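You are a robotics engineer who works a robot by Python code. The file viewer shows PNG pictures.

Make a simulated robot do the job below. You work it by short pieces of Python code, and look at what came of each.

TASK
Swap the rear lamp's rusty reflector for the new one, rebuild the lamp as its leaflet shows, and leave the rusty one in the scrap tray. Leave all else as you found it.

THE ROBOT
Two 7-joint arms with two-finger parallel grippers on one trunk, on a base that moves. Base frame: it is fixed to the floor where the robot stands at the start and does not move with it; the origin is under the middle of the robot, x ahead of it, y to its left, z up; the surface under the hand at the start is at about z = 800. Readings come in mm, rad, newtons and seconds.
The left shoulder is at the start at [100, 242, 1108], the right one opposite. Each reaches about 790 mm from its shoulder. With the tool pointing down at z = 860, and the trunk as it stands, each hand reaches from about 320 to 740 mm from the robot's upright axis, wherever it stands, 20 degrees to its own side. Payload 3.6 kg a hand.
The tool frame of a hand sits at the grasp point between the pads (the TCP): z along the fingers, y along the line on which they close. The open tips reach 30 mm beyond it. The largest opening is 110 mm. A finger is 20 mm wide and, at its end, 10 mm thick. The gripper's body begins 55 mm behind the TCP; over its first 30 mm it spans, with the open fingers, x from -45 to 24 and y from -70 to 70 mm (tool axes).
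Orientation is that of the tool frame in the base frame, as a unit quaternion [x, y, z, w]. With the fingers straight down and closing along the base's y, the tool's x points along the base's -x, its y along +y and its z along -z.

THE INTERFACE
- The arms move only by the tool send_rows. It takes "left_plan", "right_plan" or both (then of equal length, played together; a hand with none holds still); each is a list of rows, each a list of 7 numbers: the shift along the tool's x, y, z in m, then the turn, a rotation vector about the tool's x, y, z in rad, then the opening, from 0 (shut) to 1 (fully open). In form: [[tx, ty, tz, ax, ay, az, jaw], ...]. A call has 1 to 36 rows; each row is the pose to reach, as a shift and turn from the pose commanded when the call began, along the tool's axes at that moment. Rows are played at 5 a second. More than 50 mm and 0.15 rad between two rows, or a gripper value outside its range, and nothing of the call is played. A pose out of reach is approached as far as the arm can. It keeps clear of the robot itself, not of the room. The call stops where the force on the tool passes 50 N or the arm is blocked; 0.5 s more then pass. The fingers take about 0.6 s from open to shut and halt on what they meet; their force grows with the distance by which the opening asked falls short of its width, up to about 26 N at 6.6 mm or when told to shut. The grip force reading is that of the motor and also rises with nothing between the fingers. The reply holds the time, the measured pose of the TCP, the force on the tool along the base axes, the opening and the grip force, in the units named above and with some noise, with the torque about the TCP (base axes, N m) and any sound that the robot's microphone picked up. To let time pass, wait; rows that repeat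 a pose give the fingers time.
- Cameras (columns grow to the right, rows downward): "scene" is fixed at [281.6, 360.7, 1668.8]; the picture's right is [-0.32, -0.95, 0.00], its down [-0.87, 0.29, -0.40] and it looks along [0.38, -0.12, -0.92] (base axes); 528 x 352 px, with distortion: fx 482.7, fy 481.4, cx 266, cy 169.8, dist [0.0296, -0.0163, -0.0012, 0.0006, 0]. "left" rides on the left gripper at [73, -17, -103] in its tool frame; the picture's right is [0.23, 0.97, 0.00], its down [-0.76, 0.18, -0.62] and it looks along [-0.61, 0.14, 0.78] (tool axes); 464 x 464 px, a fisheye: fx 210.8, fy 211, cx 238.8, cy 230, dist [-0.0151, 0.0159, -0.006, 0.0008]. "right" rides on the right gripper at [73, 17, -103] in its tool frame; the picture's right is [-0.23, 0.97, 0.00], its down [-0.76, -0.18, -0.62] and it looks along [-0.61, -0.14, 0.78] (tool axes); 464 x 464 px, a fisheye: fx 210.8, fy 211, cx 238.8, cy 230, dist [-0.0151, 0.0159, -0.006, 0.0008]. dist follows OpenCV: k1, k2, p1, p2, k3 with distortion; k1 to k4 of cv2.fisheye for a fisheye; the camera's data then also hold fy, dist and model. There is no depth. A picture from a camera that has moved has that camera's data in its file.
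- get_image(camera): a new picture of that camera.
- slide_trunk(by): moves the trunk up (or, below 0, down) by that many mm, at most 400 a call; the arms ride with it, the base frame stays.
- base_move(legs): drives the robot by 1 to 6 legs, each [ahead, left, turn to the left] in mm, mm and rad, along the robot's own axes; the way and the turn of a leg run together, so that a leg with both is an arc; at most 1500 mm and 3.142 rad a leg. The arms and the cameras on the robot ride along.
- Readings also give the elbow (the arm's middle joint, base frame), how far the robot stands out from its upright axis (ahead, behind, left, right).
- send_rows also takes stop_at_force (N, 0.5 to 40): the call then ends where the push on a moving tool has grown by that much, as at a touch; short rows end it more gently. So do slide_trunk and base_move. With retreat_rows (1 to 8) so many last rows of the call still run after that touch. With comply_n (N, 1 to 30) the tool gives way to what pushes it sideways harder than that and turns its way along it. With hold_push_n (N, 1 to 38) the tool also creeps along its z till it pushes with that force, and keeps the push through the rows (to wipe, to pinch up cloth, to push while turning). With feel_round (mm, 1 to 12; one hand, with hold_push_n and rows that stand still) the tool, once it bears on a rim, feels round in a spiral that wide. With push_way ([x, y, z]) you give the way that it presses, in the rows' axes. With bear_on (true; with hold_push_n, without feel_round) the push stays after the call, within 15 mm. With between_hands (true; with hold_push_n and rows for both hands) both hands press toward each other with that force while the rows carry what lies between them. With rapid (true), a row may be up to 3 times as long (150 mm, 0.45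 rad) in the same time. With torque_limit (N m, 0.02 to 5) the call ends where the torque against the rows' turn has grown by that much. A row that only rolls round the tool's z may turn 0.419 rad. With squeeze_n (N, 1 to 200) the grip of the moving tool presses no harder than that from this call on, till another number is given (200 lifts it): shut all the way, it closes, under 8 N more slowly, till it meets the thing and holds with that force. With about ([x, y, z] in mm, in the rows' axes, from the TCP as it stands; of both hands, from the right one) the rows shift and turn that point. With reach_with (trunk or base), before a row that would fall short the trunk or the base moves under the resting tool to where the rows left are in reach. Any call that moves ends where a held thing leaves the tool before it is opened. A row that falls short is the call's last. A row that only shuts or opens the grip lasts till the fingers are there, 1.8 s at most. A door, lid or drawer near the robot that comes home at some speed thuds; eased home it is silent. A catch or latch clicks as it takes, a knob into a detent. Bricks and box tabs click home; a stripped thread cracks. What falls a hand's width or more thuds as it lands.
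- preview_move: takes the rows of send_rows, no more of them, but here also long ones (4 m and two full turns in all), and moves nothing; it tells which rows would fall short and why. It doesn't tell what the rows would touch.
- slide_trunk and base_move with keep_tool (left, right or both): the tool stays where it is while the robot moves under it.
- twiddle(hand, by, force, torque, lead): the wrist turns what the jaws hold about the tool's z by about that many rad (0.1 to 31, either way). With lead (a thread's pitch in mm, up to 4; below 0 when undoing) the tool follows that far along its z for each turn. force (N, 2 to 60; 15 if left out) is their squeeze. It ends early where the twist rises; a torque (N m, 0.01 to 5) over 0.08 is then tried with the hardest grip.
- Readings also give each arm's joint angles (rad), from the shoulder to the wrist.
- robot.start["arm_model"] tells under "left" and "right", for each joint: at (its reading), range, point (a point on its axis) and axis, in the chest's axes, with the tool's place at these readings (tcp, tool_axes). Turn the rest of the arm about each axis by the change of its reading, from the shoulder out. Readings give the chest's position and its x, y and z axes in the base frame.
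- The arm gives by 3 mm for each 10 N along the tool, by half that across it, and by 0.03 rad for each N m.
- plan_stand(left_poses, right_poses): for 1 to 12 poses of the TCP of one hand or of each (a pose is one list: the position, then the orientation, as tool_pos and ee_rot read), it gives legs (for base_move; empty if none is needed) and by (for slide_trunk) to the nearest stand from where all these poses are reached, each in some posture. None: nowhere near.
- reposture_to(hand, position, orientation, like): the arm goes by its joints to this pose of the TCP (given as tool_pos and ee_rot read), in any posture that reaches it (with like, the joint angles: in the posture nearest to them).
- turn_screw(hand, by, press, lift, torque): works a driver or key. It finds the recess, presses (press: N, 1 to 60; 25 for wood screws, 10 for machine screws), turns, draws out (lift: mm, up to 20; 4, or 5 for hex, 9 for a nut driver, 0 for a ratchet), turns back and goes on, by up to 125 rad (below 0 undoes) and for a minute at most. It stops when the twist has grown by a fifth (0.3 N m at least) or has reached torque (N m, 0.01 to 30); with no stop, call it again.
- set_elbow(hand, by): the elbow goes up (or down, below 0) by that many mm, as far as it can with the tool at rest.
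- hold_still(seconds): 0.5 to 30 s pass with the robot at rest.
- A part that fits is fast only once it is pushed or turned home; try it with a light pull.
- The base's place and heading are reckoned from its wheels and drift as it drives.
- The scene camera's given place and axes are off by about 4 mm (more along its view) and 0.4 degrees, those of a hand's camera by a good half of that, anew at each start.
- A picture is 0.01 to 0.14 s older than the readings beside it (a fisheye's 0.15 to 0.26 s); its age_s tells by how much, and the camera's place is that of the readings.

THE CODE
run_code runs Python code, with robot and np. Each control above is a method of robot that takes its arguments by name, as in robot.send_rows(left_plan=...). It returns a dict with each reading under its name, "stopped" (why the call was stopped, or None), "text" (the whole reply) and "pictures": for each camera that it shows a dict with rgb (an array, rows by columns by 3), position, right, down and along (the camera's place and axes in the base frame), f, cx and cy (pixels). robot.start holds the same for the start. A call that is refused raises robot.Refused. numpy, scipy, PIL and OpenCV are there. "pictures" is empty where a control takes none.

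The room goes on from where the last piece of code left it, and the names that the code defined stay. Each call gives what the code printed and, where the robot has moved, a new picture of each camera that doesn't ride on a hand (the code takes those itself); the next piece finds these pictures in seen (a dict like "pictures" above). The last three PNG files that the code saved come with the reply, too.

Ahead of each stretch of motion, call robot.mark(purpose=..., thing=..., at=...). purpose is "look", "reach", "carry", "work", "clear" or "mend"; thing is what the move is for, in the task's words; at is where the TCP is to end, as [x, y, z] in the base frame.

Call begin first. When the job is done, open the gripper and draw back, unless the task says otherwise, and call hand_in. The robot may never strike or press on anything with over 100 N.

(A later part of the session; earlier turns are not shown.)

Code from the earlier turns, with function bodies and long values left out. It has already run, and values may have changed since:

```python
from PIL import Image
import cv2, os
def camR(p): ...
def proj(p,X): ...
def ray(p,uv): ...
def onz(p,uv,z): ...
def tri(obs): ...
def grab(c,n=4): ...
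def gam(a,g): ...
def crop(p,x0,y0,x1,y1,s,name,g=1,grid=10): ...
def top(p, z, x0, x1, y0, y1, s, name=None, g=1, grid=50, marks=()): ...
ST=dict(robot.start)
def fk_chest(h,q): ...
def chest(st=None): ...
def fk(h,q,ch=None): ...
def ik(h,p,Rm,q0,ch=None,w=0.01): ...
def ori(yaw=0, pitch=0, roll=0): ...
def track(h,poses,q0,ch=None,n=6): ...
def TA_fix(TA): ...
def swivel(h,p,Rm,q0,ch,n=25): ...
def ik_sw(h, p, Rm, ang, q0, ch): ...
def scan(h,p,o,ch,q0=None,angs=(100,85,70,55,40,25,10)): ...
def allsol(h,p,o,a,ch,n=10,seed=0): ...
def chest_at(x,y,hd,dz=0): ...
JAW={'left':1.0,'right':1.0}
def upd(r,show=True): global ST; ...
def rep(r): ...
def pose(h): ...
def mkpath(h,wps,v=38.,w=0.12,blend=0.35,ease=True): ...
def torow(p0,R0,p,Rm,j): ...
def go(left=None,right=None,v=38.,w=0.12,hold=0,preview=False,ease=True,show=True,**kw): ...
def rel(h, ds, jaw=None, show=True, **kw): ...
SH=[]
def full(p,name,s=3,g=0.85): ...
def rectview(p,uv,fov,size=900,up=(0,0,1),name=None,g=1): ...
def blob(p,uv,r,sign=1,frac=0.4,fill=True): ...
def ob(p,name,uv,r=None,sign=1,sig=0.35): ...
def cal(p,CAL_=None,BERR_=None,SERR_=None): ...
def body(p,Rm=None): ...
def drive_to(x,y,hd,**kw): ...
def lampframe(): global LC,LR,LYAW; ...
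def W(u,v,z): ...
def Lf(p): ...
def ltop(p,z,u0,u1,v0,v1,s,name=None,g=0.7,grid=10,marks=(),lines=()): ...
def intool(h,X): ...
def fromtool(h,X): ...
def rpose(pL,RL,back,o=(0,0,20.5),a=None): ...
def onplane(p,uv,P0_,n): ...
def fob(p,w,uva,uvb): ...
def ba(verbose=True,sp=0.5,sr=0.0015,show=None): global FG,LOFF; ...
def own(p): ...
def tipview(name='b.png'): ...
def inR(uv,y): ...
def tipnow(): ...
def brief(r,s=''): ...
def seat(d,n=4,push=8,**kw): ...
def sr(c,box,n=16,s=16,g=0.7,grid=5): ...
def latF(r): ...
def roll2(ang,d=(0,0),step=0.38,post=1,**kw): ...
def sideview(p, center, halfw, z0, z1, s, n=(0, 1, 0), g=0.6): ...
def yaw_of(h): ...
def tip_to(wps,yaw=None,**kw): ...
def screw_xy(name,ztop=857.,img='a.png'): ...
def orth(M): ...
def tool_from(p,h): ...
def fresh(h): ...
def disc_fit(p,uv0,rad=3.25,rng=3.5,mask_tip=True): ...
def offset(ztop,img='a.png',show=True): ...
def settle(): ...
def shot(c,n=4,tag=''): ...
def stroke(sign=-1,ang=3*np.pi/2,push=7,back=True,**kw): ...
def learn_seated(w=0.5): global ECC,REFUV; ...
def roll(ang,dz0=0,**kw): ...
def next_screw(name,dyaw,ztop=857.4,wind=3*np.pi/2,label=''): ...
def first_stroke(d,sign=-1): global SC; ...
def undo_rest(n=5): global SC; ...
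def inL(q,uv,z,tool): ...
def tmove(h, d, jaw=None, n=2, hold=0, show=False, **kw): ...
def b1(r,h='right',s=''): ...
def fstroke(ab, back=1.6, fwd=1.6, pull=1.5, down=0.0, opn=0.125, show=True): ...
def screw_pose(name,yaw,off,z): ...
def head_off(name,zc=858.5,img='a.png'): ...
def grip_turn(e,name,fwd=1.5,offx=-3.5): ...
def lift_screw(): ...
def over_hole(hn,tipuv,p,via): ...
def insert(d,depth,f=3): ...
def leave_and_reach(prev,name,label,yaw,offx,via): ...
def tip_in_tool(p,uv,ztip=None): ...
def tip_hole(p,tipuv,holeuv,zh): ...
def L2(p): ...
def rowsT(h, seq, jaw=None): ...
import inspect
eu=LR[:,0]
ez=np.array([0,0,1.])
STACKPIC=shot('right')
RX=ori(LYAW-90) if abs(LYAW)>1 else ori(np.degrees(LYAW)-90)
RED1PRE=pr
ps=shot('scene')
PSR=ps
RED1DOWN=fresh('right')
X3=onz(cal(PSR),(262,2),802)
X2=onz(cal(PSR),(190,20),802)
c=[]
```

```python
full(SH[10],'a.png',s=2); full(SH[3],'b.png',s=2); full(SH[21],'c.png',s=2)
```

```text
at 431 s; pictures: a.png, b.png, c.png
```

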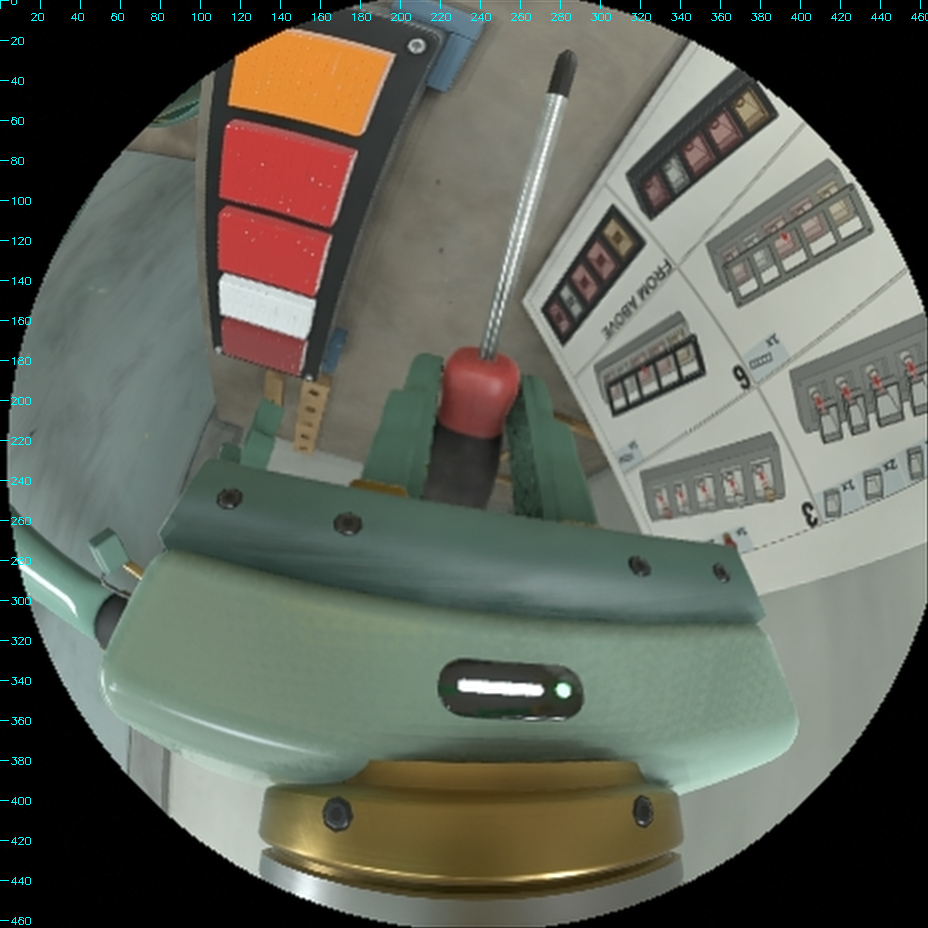

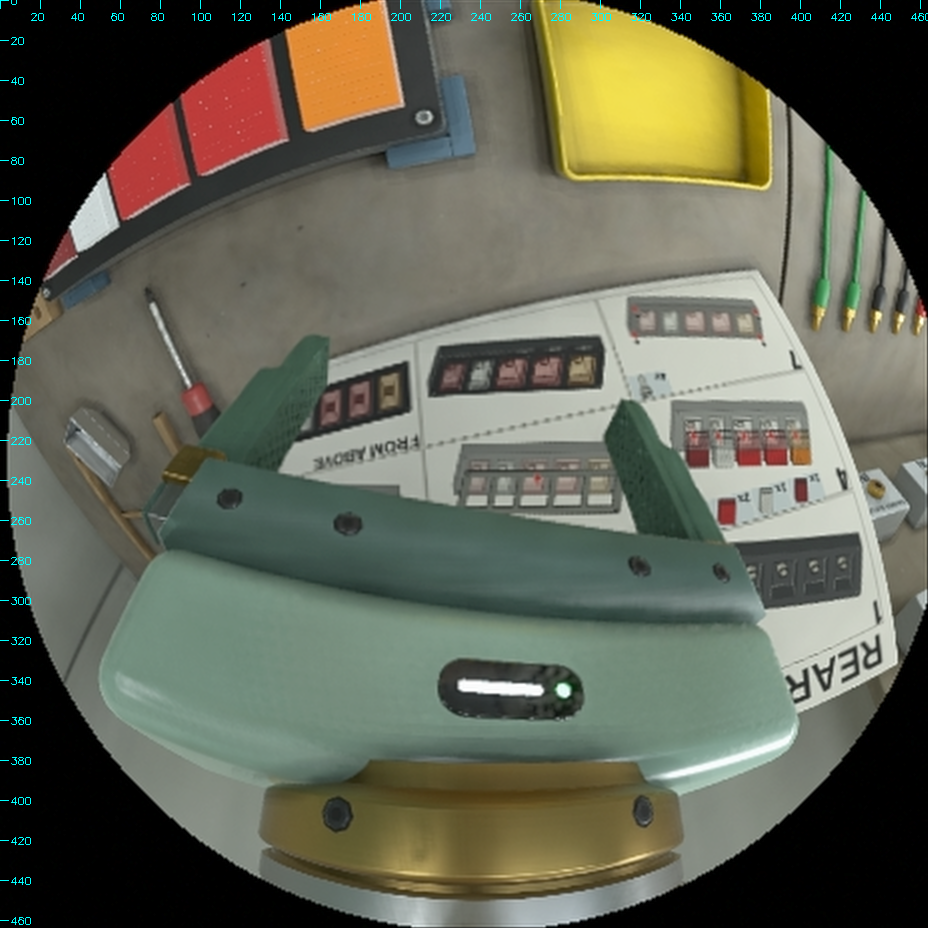

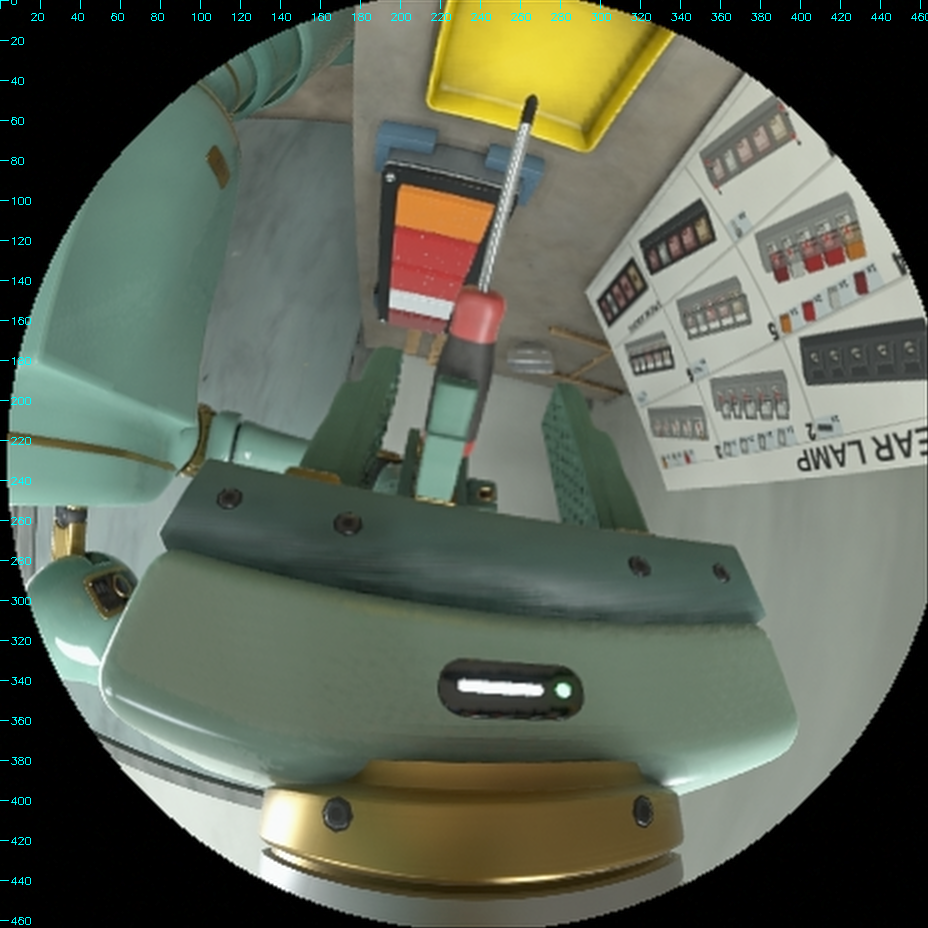

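```python
rectview(cal(SH[10]),(360,245),30,900,name='a.png',g=1.2)
rectview(cal(SH[21]),(350,212),24,900,name='b.png',g=1.2)
pl=shot('left'); full(pl,'c.png',s=2)
```

```text
at 431 s; pictures: a.png, b.png, c.png
```

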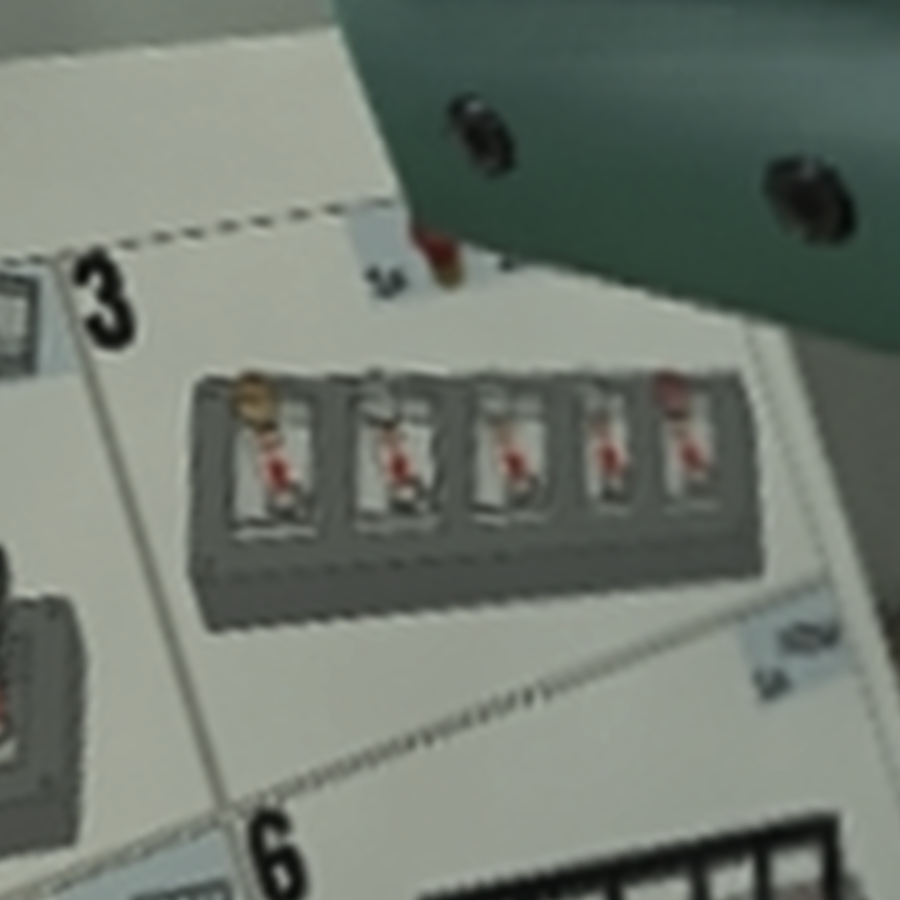

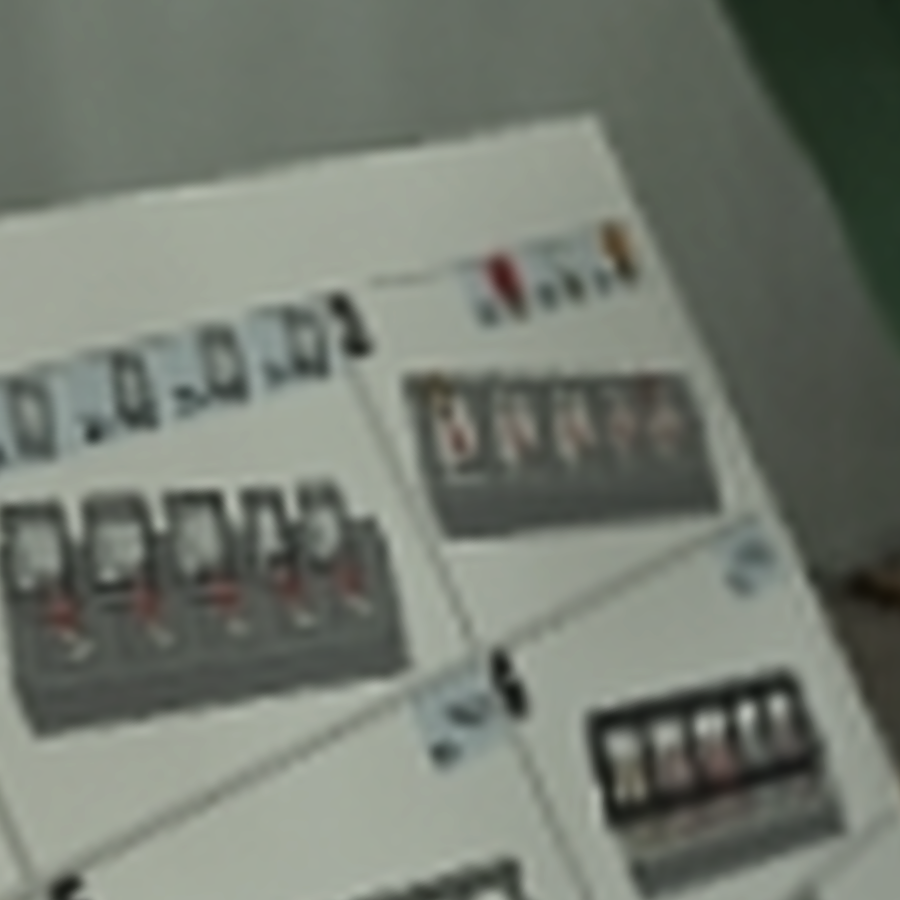

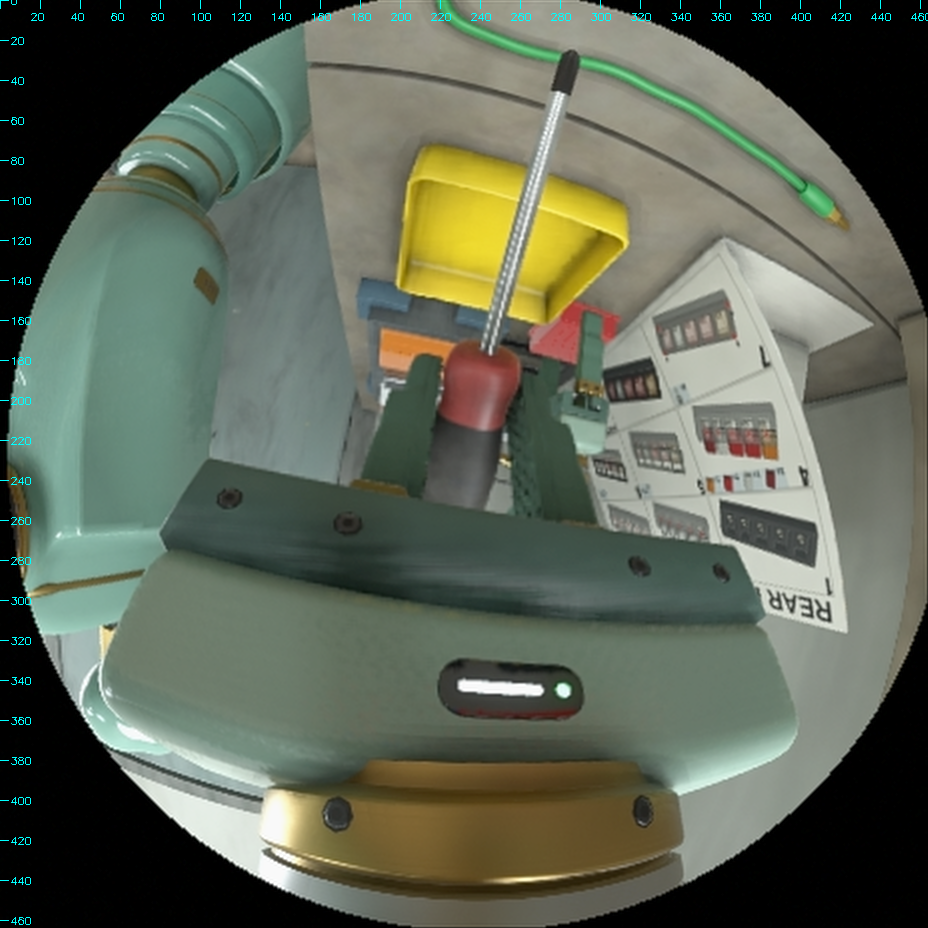

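```python
pA=SH[[i for i,p in enumerate(SH) if p is STACKPIC][0]]
crop(STACKPIC,0,150,110,260,9,'a.png',g=1.1)
X,e=tri([(cal(RED1PRE),(253.7,241.7)),(cal(PSR),(352.2,176.9))]); print(X,Lf(X),e)
d=np.linalg.norm(X-cal(RED1PRE)['position']); print('r',d*11.7/211)
X2=onz(cal(PSR),(313.8,186.7),X[2]); print(Lf(X2))
ltop(PSR,849,-70,70,-60,120,7,'b.png',grid=10)
```

```text
[548.9 101.2 842.5] [ 1.61242303e-01 -9.84841094e+00  8.42500000e+02] [[-0.3, -0.2], [0.1, -0.2]]
r 12.206568402617824
[-5.45914861e-01  6.46827750e+01  8.42500000e+02]
at 431 s; pictures: a.png, b.png
```

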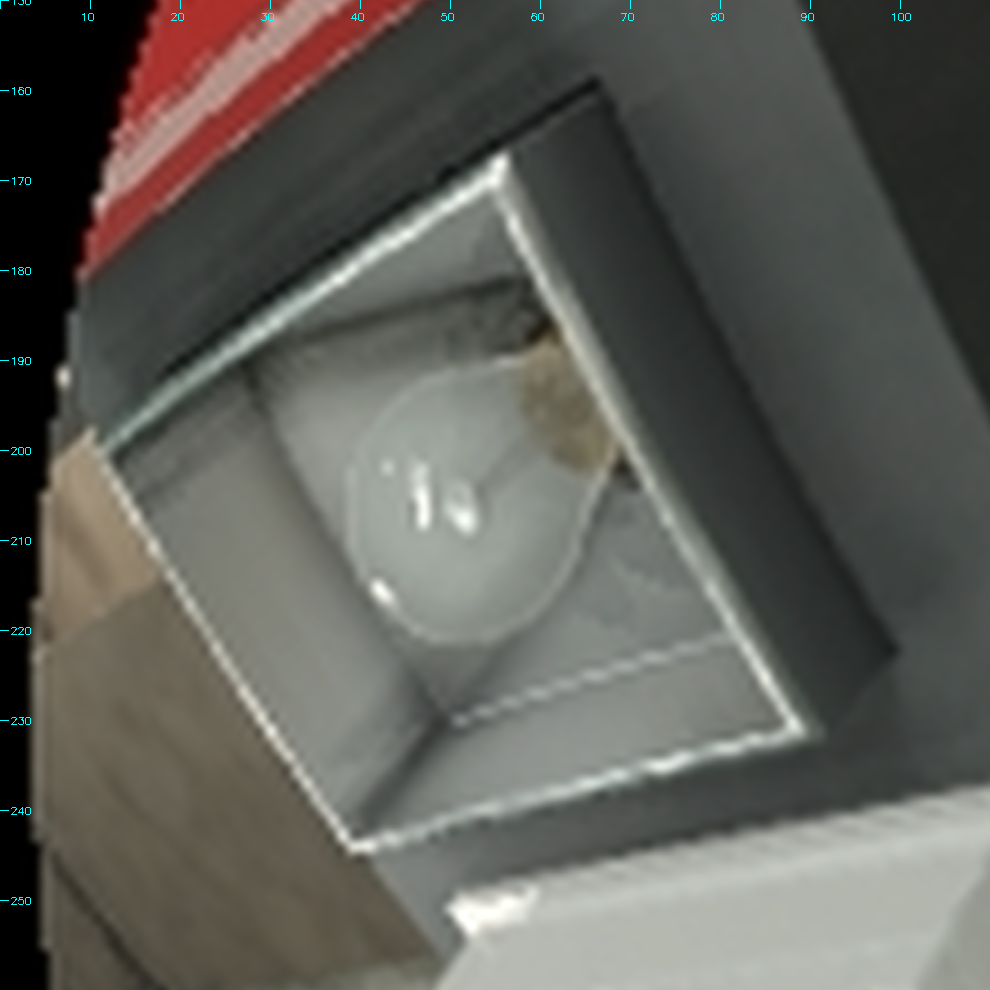

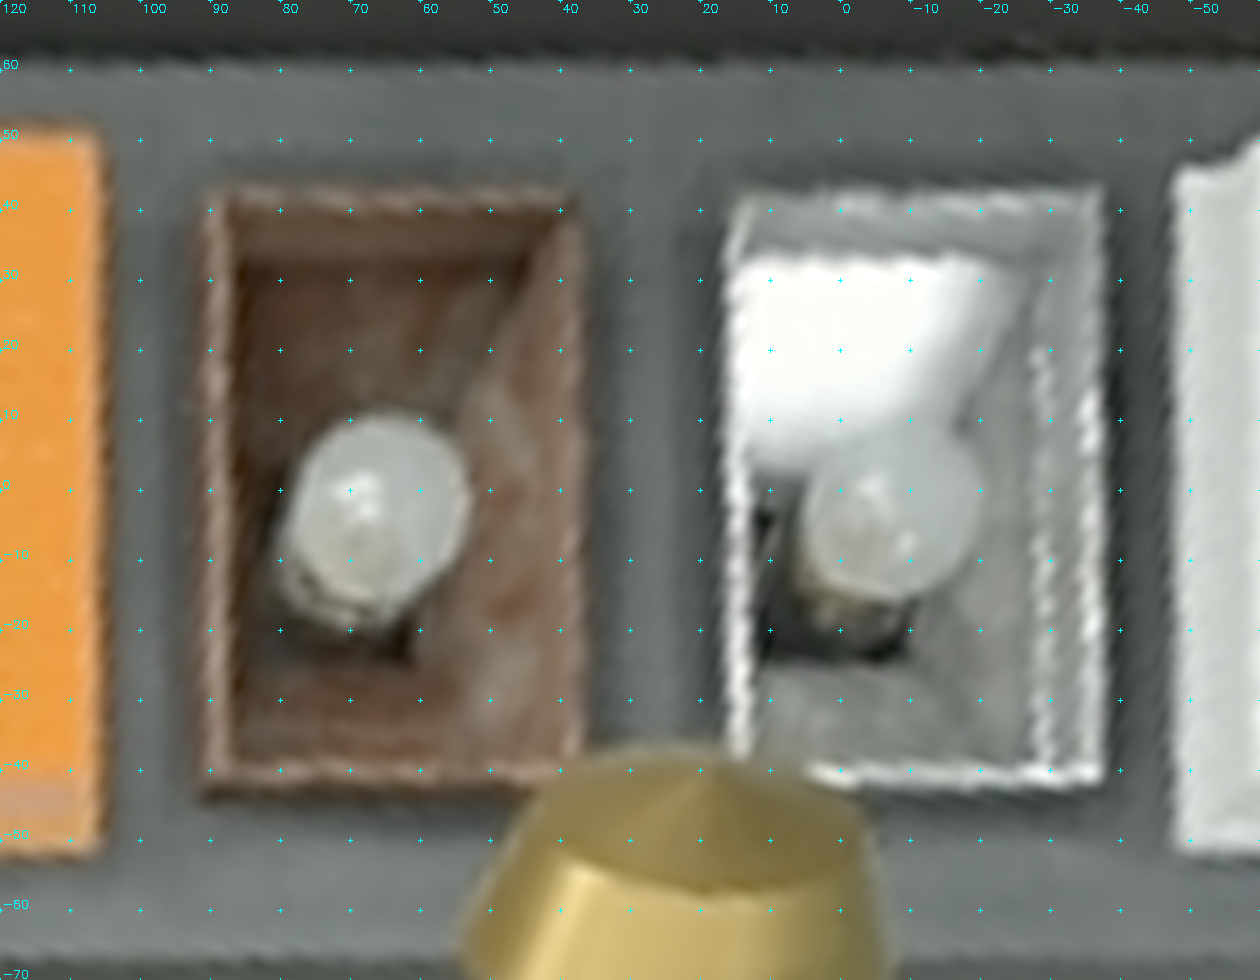

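```python
p0,R0=pose('right')
robot.mark(purpose='clear',thing='left red lens',at=(p0+30*ez).round(1).tolist())
r=rel('right',[0*ez,0*ez],jaw=0.92,show=False)
robot.mark(purpose='reach',thing='bulb',at=W(0,64,865.5).round(1).tolist())
path=[(p0+30*ez,R0,0.92),(W(115,175,905),ori(LYAW-15),0.8),(W(35,95,918),ori(LYAW-72),0.45),(W(0,64,905),RX,0.35),(W(0,64,890),RX,0.35)]
r=go(right=path,v=36)
pr=shot('right'); full(pr,'r.png',s=2); crop(pr,170,110,310,250,7,'a.png',g=0.8); print(Lf(fresh('right')[0]))
```

```text
stopped: None t 435.1
  left [592.1, 561.1, 984.9] F [0.1, -0.4, -1.3] T [0.02, 0.0, -0.03] w 26.2 25.4 q [0.89, 1.11, -0.36, 1.9, 2.6, -1.9, -0.31] elb [348.8, 795.9, 1003.0]
  right [551.3, 175.4, 890.9] F [-0.3, -0.5, -0.6] T [-0.02, -0.03, 0.0] w 38.7 0.1 q [1.63, 0.59, -1.46, 2.11, -2.36, 2.03, -0.68] elb [501.1, -109.0, 1064.4]
  > right joints allow a turn about the tool's z of: [4.014, -2.618]
[ -1.65324864  63.04559773 890.83569614]
at 436 s; pictures: scene, r.png, a.png
```

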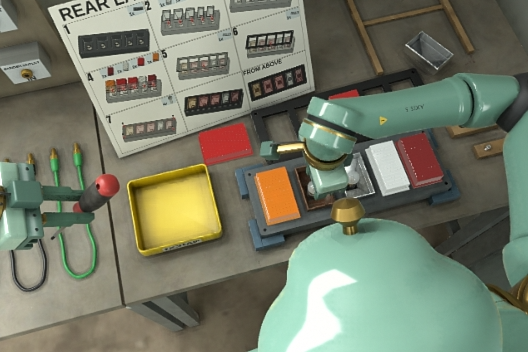

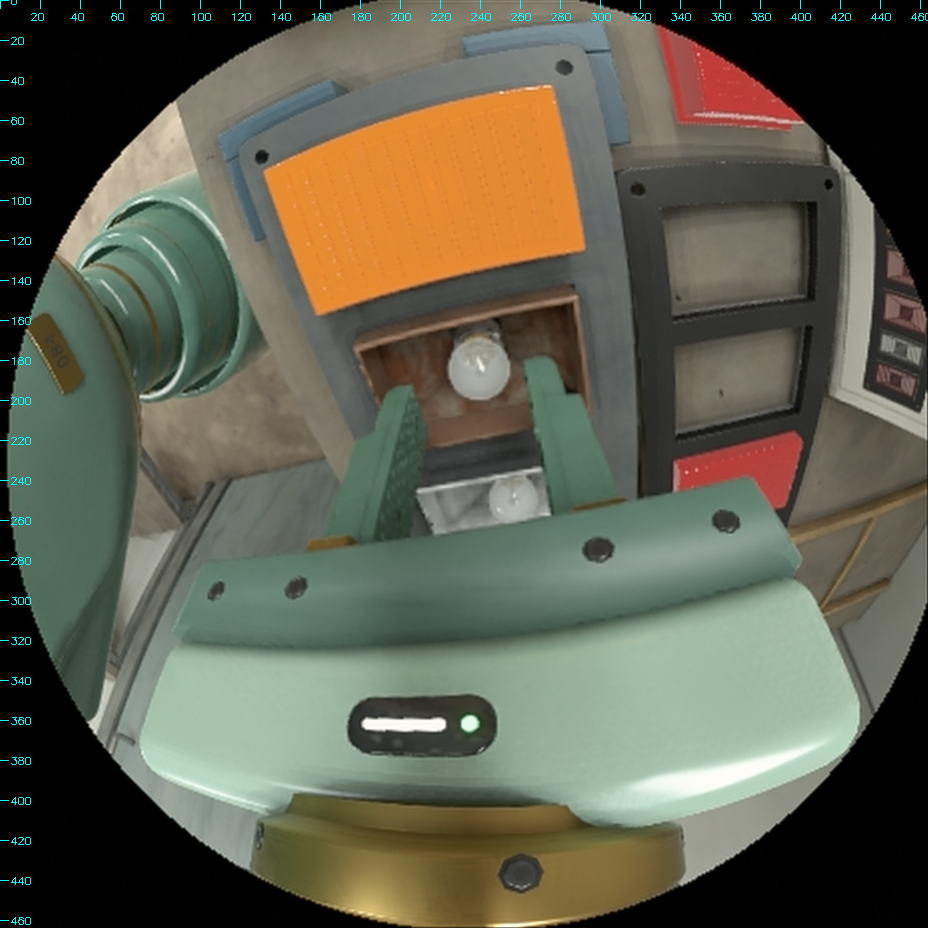

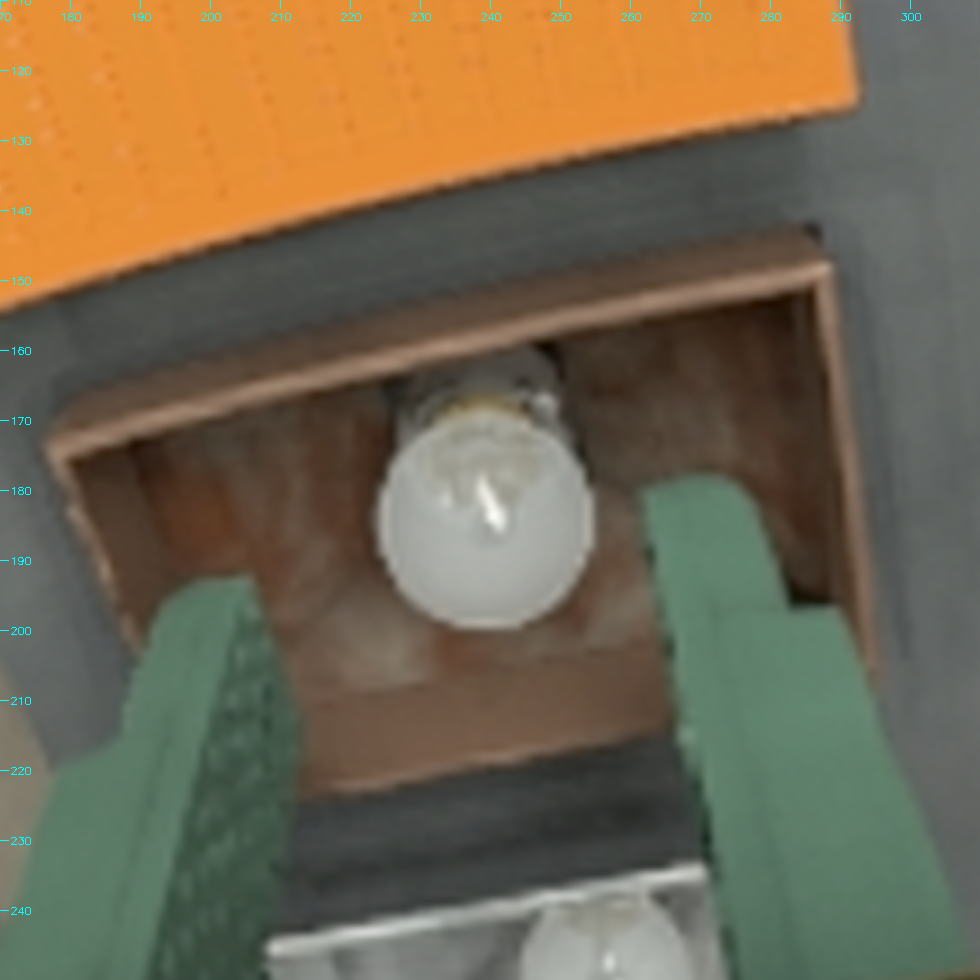

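```python
BULBPRE=pr
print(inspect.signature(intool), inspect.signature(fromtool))
q=own(pr); tp,tR=pr['tool']
for z in (841,842.5,844):
    X=onz(q,(239.4,184.5),z); print(z,Lf(X).round(1),((X-tp)@tR).round(1), 'r',np.linalg.norm(X-q['position'])*15.3/211)
print(tri([(cal(pr),(239.4,184.5)),(cal(PSR),(313.8,186.7))]))
print(tri([(own(pr),(256.6,248.8)),(own(STACKPIC),(52.2,206.5))]))
ltop(pr,849,-60,60,20,110,9,'b.png',grid=10)
```

```text
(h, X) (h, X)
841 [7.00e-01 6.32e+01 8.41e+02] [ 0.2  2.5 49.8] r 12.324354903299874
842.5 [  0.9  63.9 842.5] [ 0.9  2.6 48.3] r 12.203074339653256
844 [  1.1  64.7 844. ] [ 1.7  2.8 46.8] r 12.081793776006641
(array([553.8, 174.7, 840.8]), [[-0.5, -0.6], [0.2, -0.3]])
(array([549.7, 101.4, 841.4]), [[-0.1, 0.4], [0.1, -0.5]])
at 436 s; pictures: b.png
```

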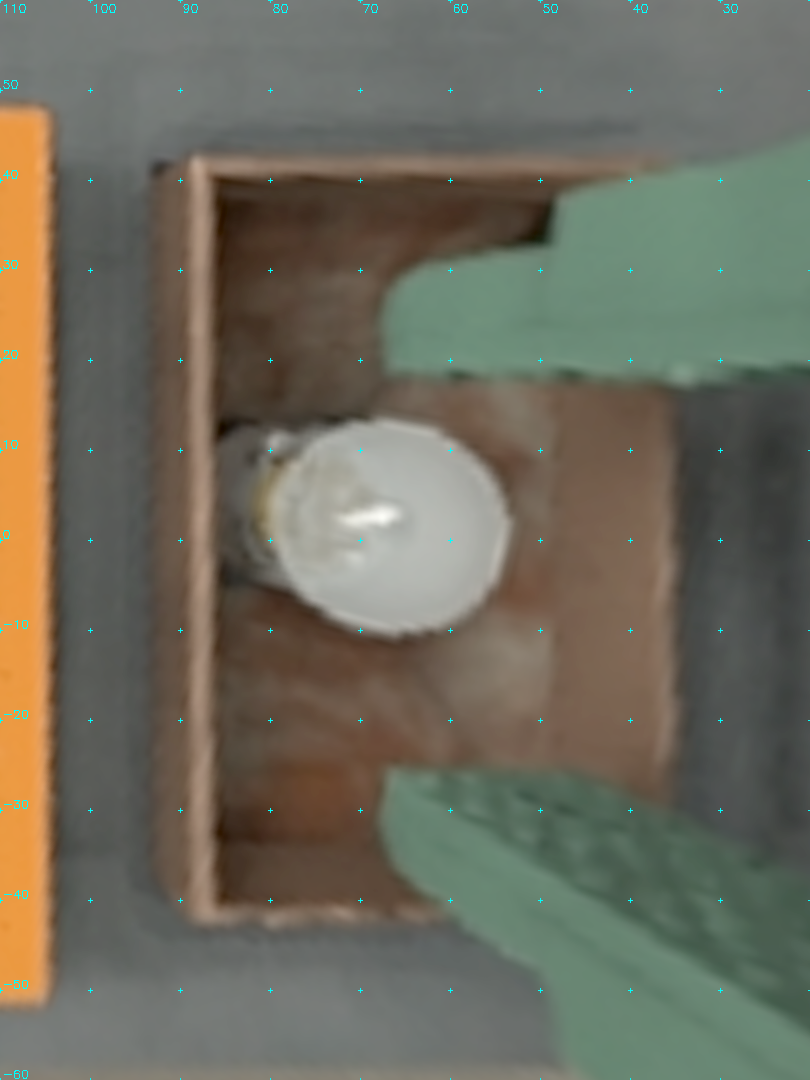

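```python
robot.mark(purpose='reach',thing='bulb',at=W(0.7,63.4,864.5).round(1).tolist())
rows=[[x/1000,y/1000,z/1000,0,0,0,j] for x,y,z,j in [(0.2,1.7,6,0.33),(0.3,2.5,14,0.32),(0.3,2.5,21,0.32),(0.3,2.5,26,0.32)]]
r=upd(robot.send_rows(right_plan=rows),False); JAW['right']=0.32
r=rel('right',[0*ez],jaw=0.0,squeeze_n=16)
BULBGRIP=fresh('right'); BULBPIC=shot('right'); print(Lf(BULBGRIP[0]),yaw_of('right'),ST['right_mean force'])
robot.mark(purpose='work',thing='bulb',at=W(0.7,63.4,870).round(1).tolist())
r=rel('right',[0.8*ez,1.6*ez,2.4*ez,3.2*ez,4*ez,5*ez],stop_at_force=7); print(r['text'][300:])
pr=shot('right'); crop(BULBPIC,170,130,310,270,7,'a.png',g=0.8); crop(pr,170,130,310,270,7,'b.png',g=0.8); print(ST['right_mean force'])
```

```text
stopped: None t 437.8
  left [591.9, 561.0, 985.0] F [0.5, 0.2, -0.1] T [0.02, -0.02, -0.01] w 26.2 25.3 q [0.89, 1.11, -0.36, 1.9, 2.6, -1.9, -0.31] elb [348.8, 795.9, 1003.0]
  right [554.5, 175.2, 864.9] F [-1.9, -0.9, -0.2] T [-0.01, -0.08, -0.02] w 23.6 15.0 q [1.58, 0.58, -1.5, 2.08, -2.4, 1.98, -0.67] elb [503.3, -106.4, 1050.4]
  > right joints allow a turn about the tool's z of: [4.014, -2.618]
[  1.0563459   65.04511756 865.04438097] -93.7789763833491 [-2.39, -0.96, 0.1]
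stopped: None t 439.8
  left [592.0, 561.1, 984.9] F [1.1, -0.1, -0.7] T [-0.01, -0.02, -0.01] w 26.2 25.4 q [0.89, 1.11, -0.36, 1.9, 2.6, -1.9, -0.31] elb [348.8, 795.9, 1003.0]
  right [556.0, 176.0, 870.4] F [-0.9, -1.6, -0.1] T [0.01, 0.11, -0.02] w 23.6 15.5 q [1.6, 0.58, -1.49, 2.08, -2.39, 1.99, -0.68] elb [499.0, -109.2, 1050.1]
  > right joints allow a turn about the tool's z of: [4.014, -2.618]
  > heard: pop
: [348.8, 795.9, 1003.0]
right_tool_pos: [556.0, 176.0, 870.4]
right_ee_rot: [0.73, 0.683, -0.004, -0.002]
right_contact_force: [-0.9, -1.6, -0.1]
right_ft_torque: [0.01, 0.11, -0.02]
right_gripper_width: 23.6
right_gripper_force: 15.5
right_joint angles: [1.595, 0.583, -1.492, 2.079, -2.386, 1.99, -0.679]
right_elbow: [499.0, -109.2, 1050.1]
right joints allow a turn about the tool's z of: [4.014, -2.618]
trunk travel left (down, up): [-222.0, 541.0]
robot x, y, heading: [128.4, 279.5, -0.002]
stands out: [515.0, 295.0, 593.0, 450.0]
chest position: [213.1, 280.9, 1107.9]
chest axes: [[0.9738, -0.0026, -0.2274], [0.0026, 1.0, -0.0001], [0.2274, -0.0005, 0.9738]]
heard: pop
[-2.06, 0.08, -0.6]
at 440 s; pictures: scene, a.png, b.png
```

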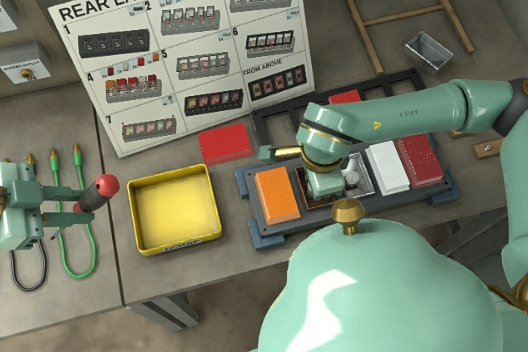

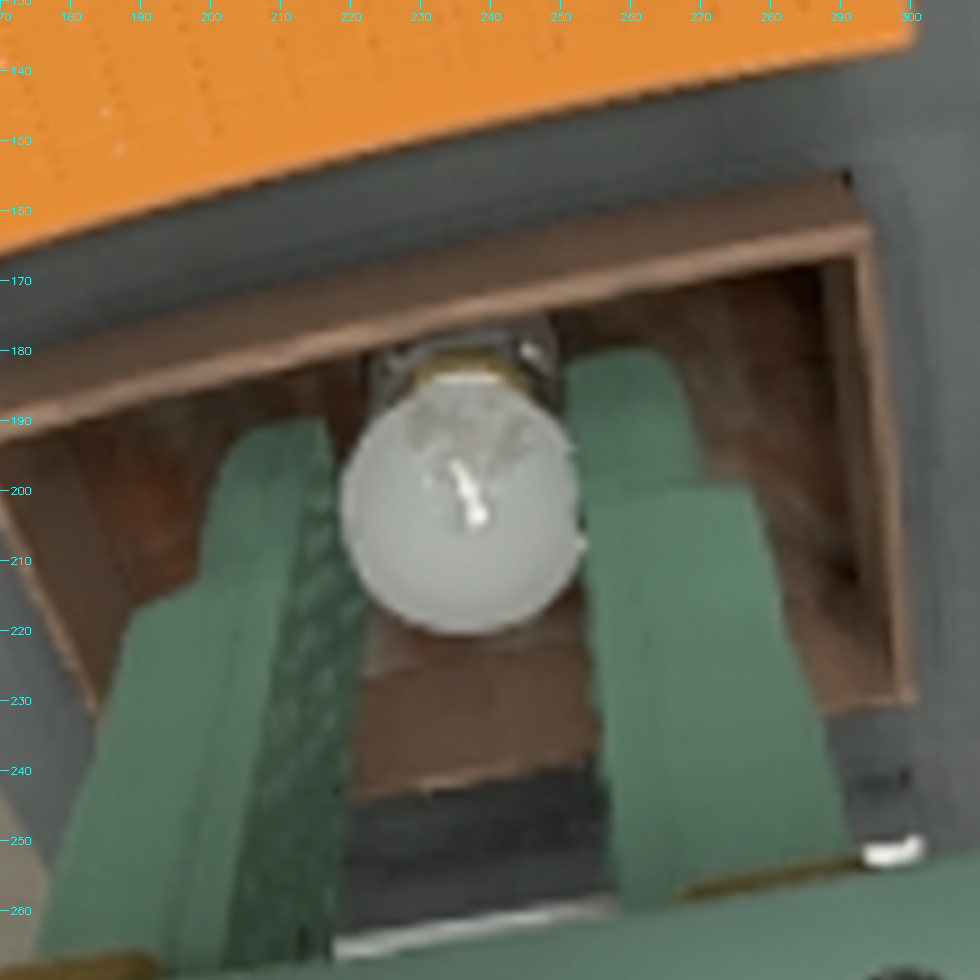

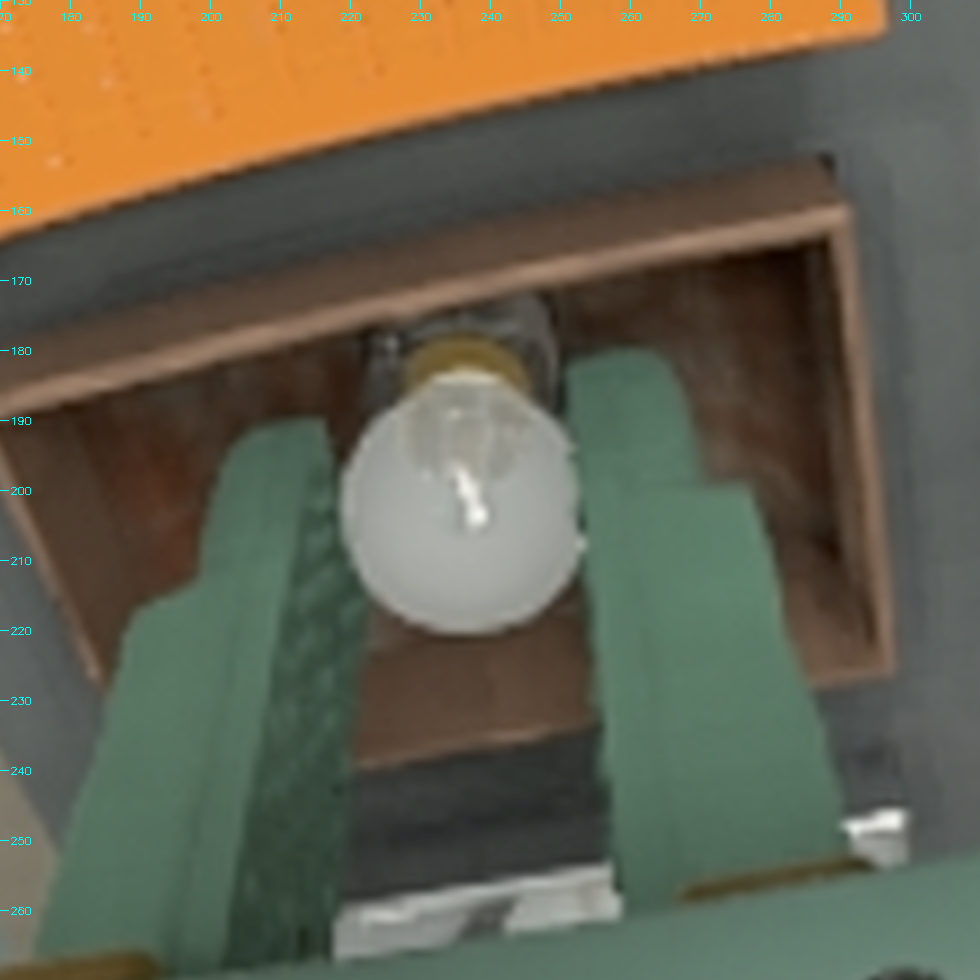

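```python
p0,R0=pose('right')
B1=np.array([593,-155.4,0.])
robot.mark(purpose='carry',thing='bulb',at=[593,-155.4,865])
r=rel('right',[3*ez-0.4*eu,8*ez-0.6*eu,16*ez-0.6*eu],show=False)
p0,R0=pose('right')
path=[(p0+30*ez,R0,0.0),(W(5,30,945),RX,0.0),(W(45,-200,945),RX,0.0),(B1+915*ez,RX,0.0),(B1+890*ez,RX,0.0)]
r=go(right=path,v=38)
pr=shot('right'); ps=shot('scene'); full(pr,'r.png',s=2); crop(pr,180,120,300,240,8,'a.png',g=0.8); crop(ps,420,60,528,170,8,'s.png',g=0.8)
```

```text
stopped: None t 444.3
  left [592.0, 561.0, 985.1] F [0.1, -0.2, -0.2] T [0.03, 0.0, 0.0] w 26.2 24.9 q [0.89, 1.11, -0.36, 1.9, 2.6, -1.9, -0.31] elb [348.8, 795.9, 1003.0]
  right [594.4, -156.2, 890.2] F [0.5, 0.7, 0.3] T [-0.02, -0.01, 0.03] w 23.6 15.5 q [1.71, 1.36, -1.54, 1.83, -2.18, 1.84, -1.62] elb [322.0, -260.0, 1094.3]
  > right joints allow a turn about the tool's z of: [4.712, -1.396]
at 445 s; pictures: scene, r.png, a.png, s.png
```

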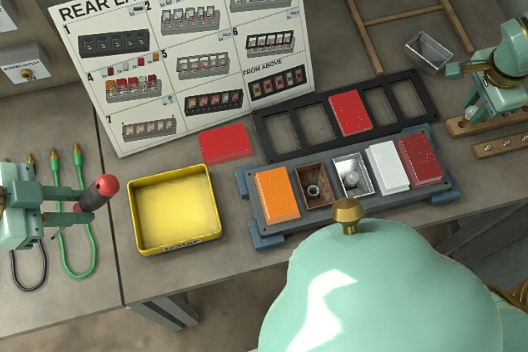

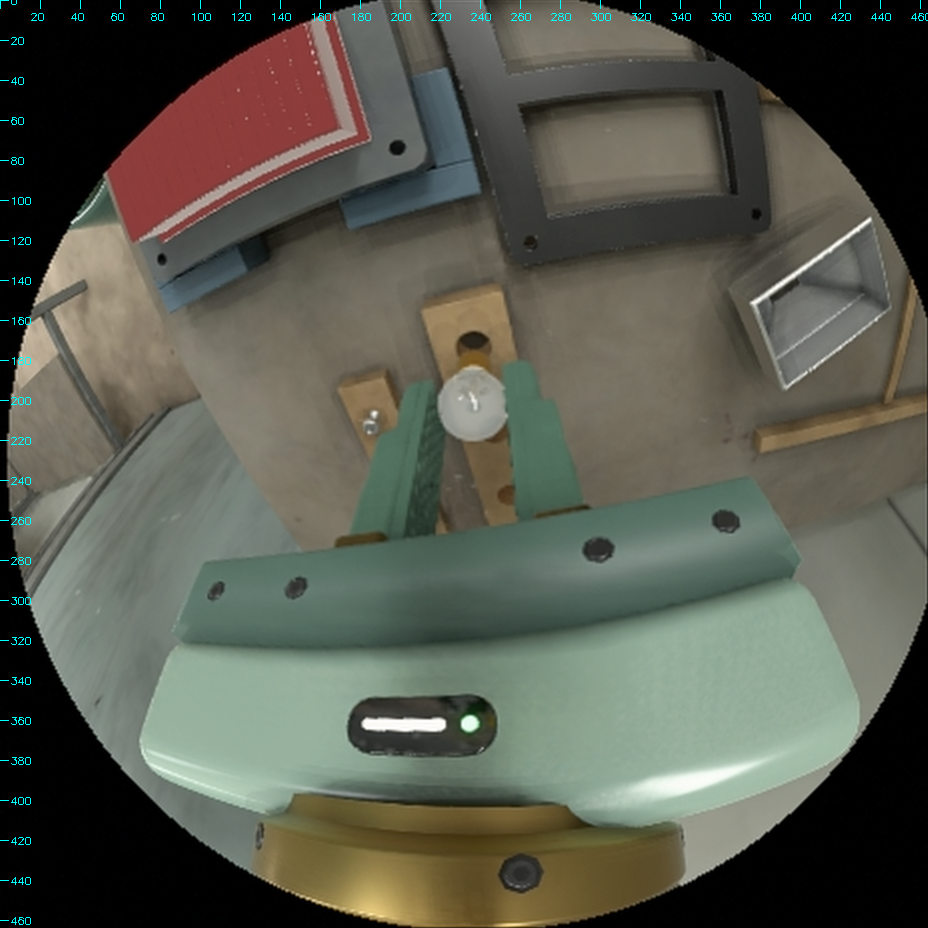

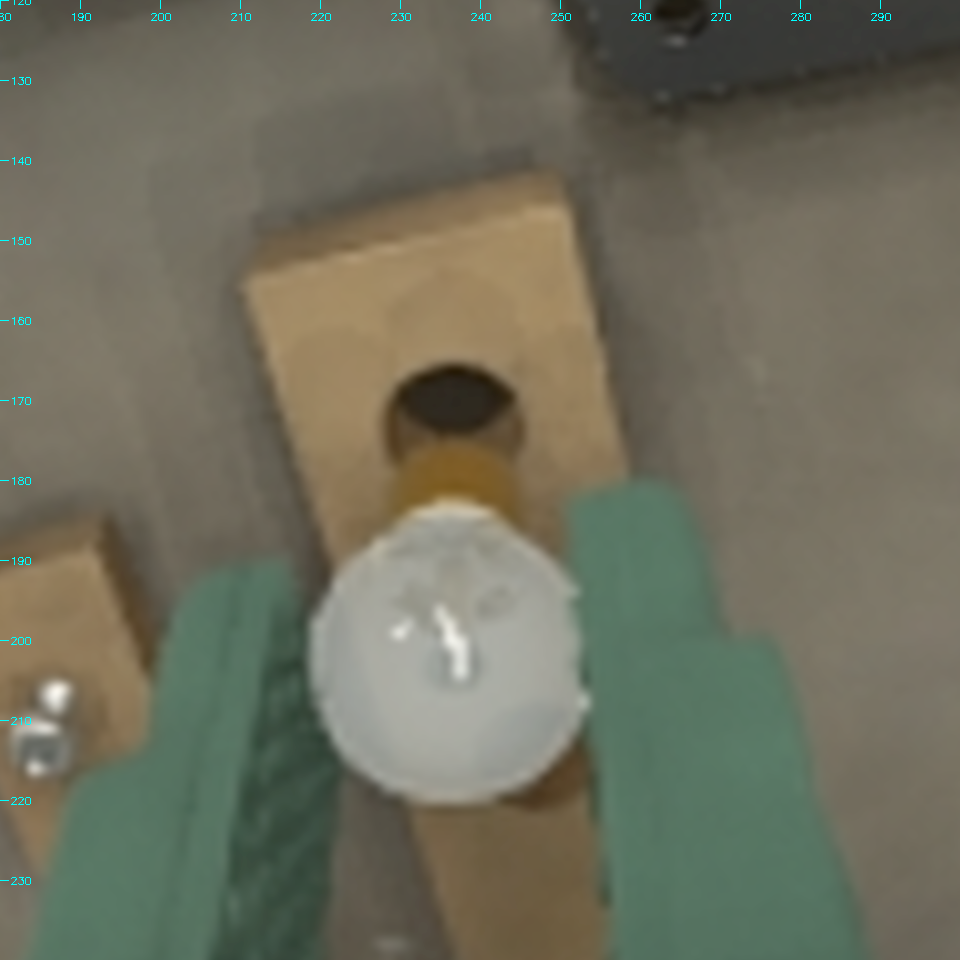

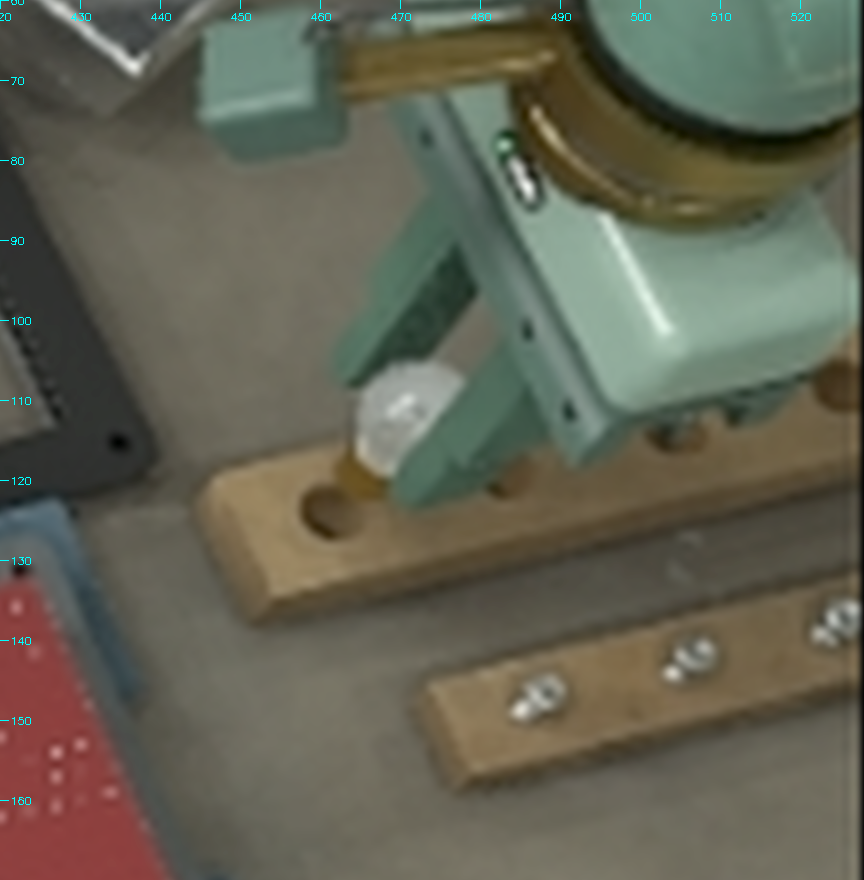

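```python
RACKPIC=pr; RACKS=ps
def toolcam(p):
    q=own(p); tp,tR=p['tool']; q=dict(q); q['position']=(q['position']-tp)@tR
    for k in ['right','down','along']: q[k]=q[k]@tR
    return q
TC=toolcam(pr)
def circ(c,r,n=40,ax=(0,0,1)):
    ax=np.array(ax,float); ax/=np.linalg.norm(ax); a=np.cross(ax,[0,1,0]); a/=np.linalg.norm(a); b=np.cross(ax,a)
    t=np.linspace(0,2*np.pi,n)[:,None]; return np.array(c)+r*(np.cos(t)*a+np.sin(t)*b)
def overlay(p,q,curves,box,s,name,g=0.8):
    o=crop(p,*box,s,None,g=g)
    for c in curves:
        uv=(proj(q,c)-np.array(box[:2]))*s
        cv2.polylines(o,[np.round(uv*16).astype(np.int32)],False,(255,0,255),1,cv2.LINE_AA,4)
    if name: Image.fromarray(o).save(name)
    return o
d=12.4/(17.2/211); G=TC['position']+ray(TC,(235.8,202.3))*d; print('globe',G)
for z in (52,54,56,58): print(z,onz(TC,(236.7,182.7),z).round(1), np.linalg.norm(onz(TC,(236.7,182.7),z)-TC['position'])*8/211)
H=onz(own(pr),(236.7,173.6),817); tp,tR=pr['tool']; Ht=(H-tp)@tR; print('hole',H,Ht, np.linalg.norm(H-own(pr)['position'])*8.6/211)
overlay(pr,TC,[circ((0,0,55),7.5),circ(Ht,8)],(205,150,270,225),14,'a.png')
overlay(ps,cal(ps),[circ(tp+tR@np.array((0,0,55)),7.5),circ(H,8)],(445,95,490,135),20,'b.png')
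```

```text
globe [-2.48442658 -0.84626375 27.64981582]
52 [ 1.3  0.5 52. ] 6.509021292370045
54 [ 0.3  0.2 54. ] 6.593181172581186
56 [-0.6 -0.  56. ] 6.677341052792326
58 [-1.5 -0.2 58. ] 6.761500933003467
hole [ 593.80004771 -156.72173598  817.        ] [3.71351420e-01 5.99241029e-02 7.30816165e+01] 7.795952478832302
at 445 s; pictures: a.png, b.png
```

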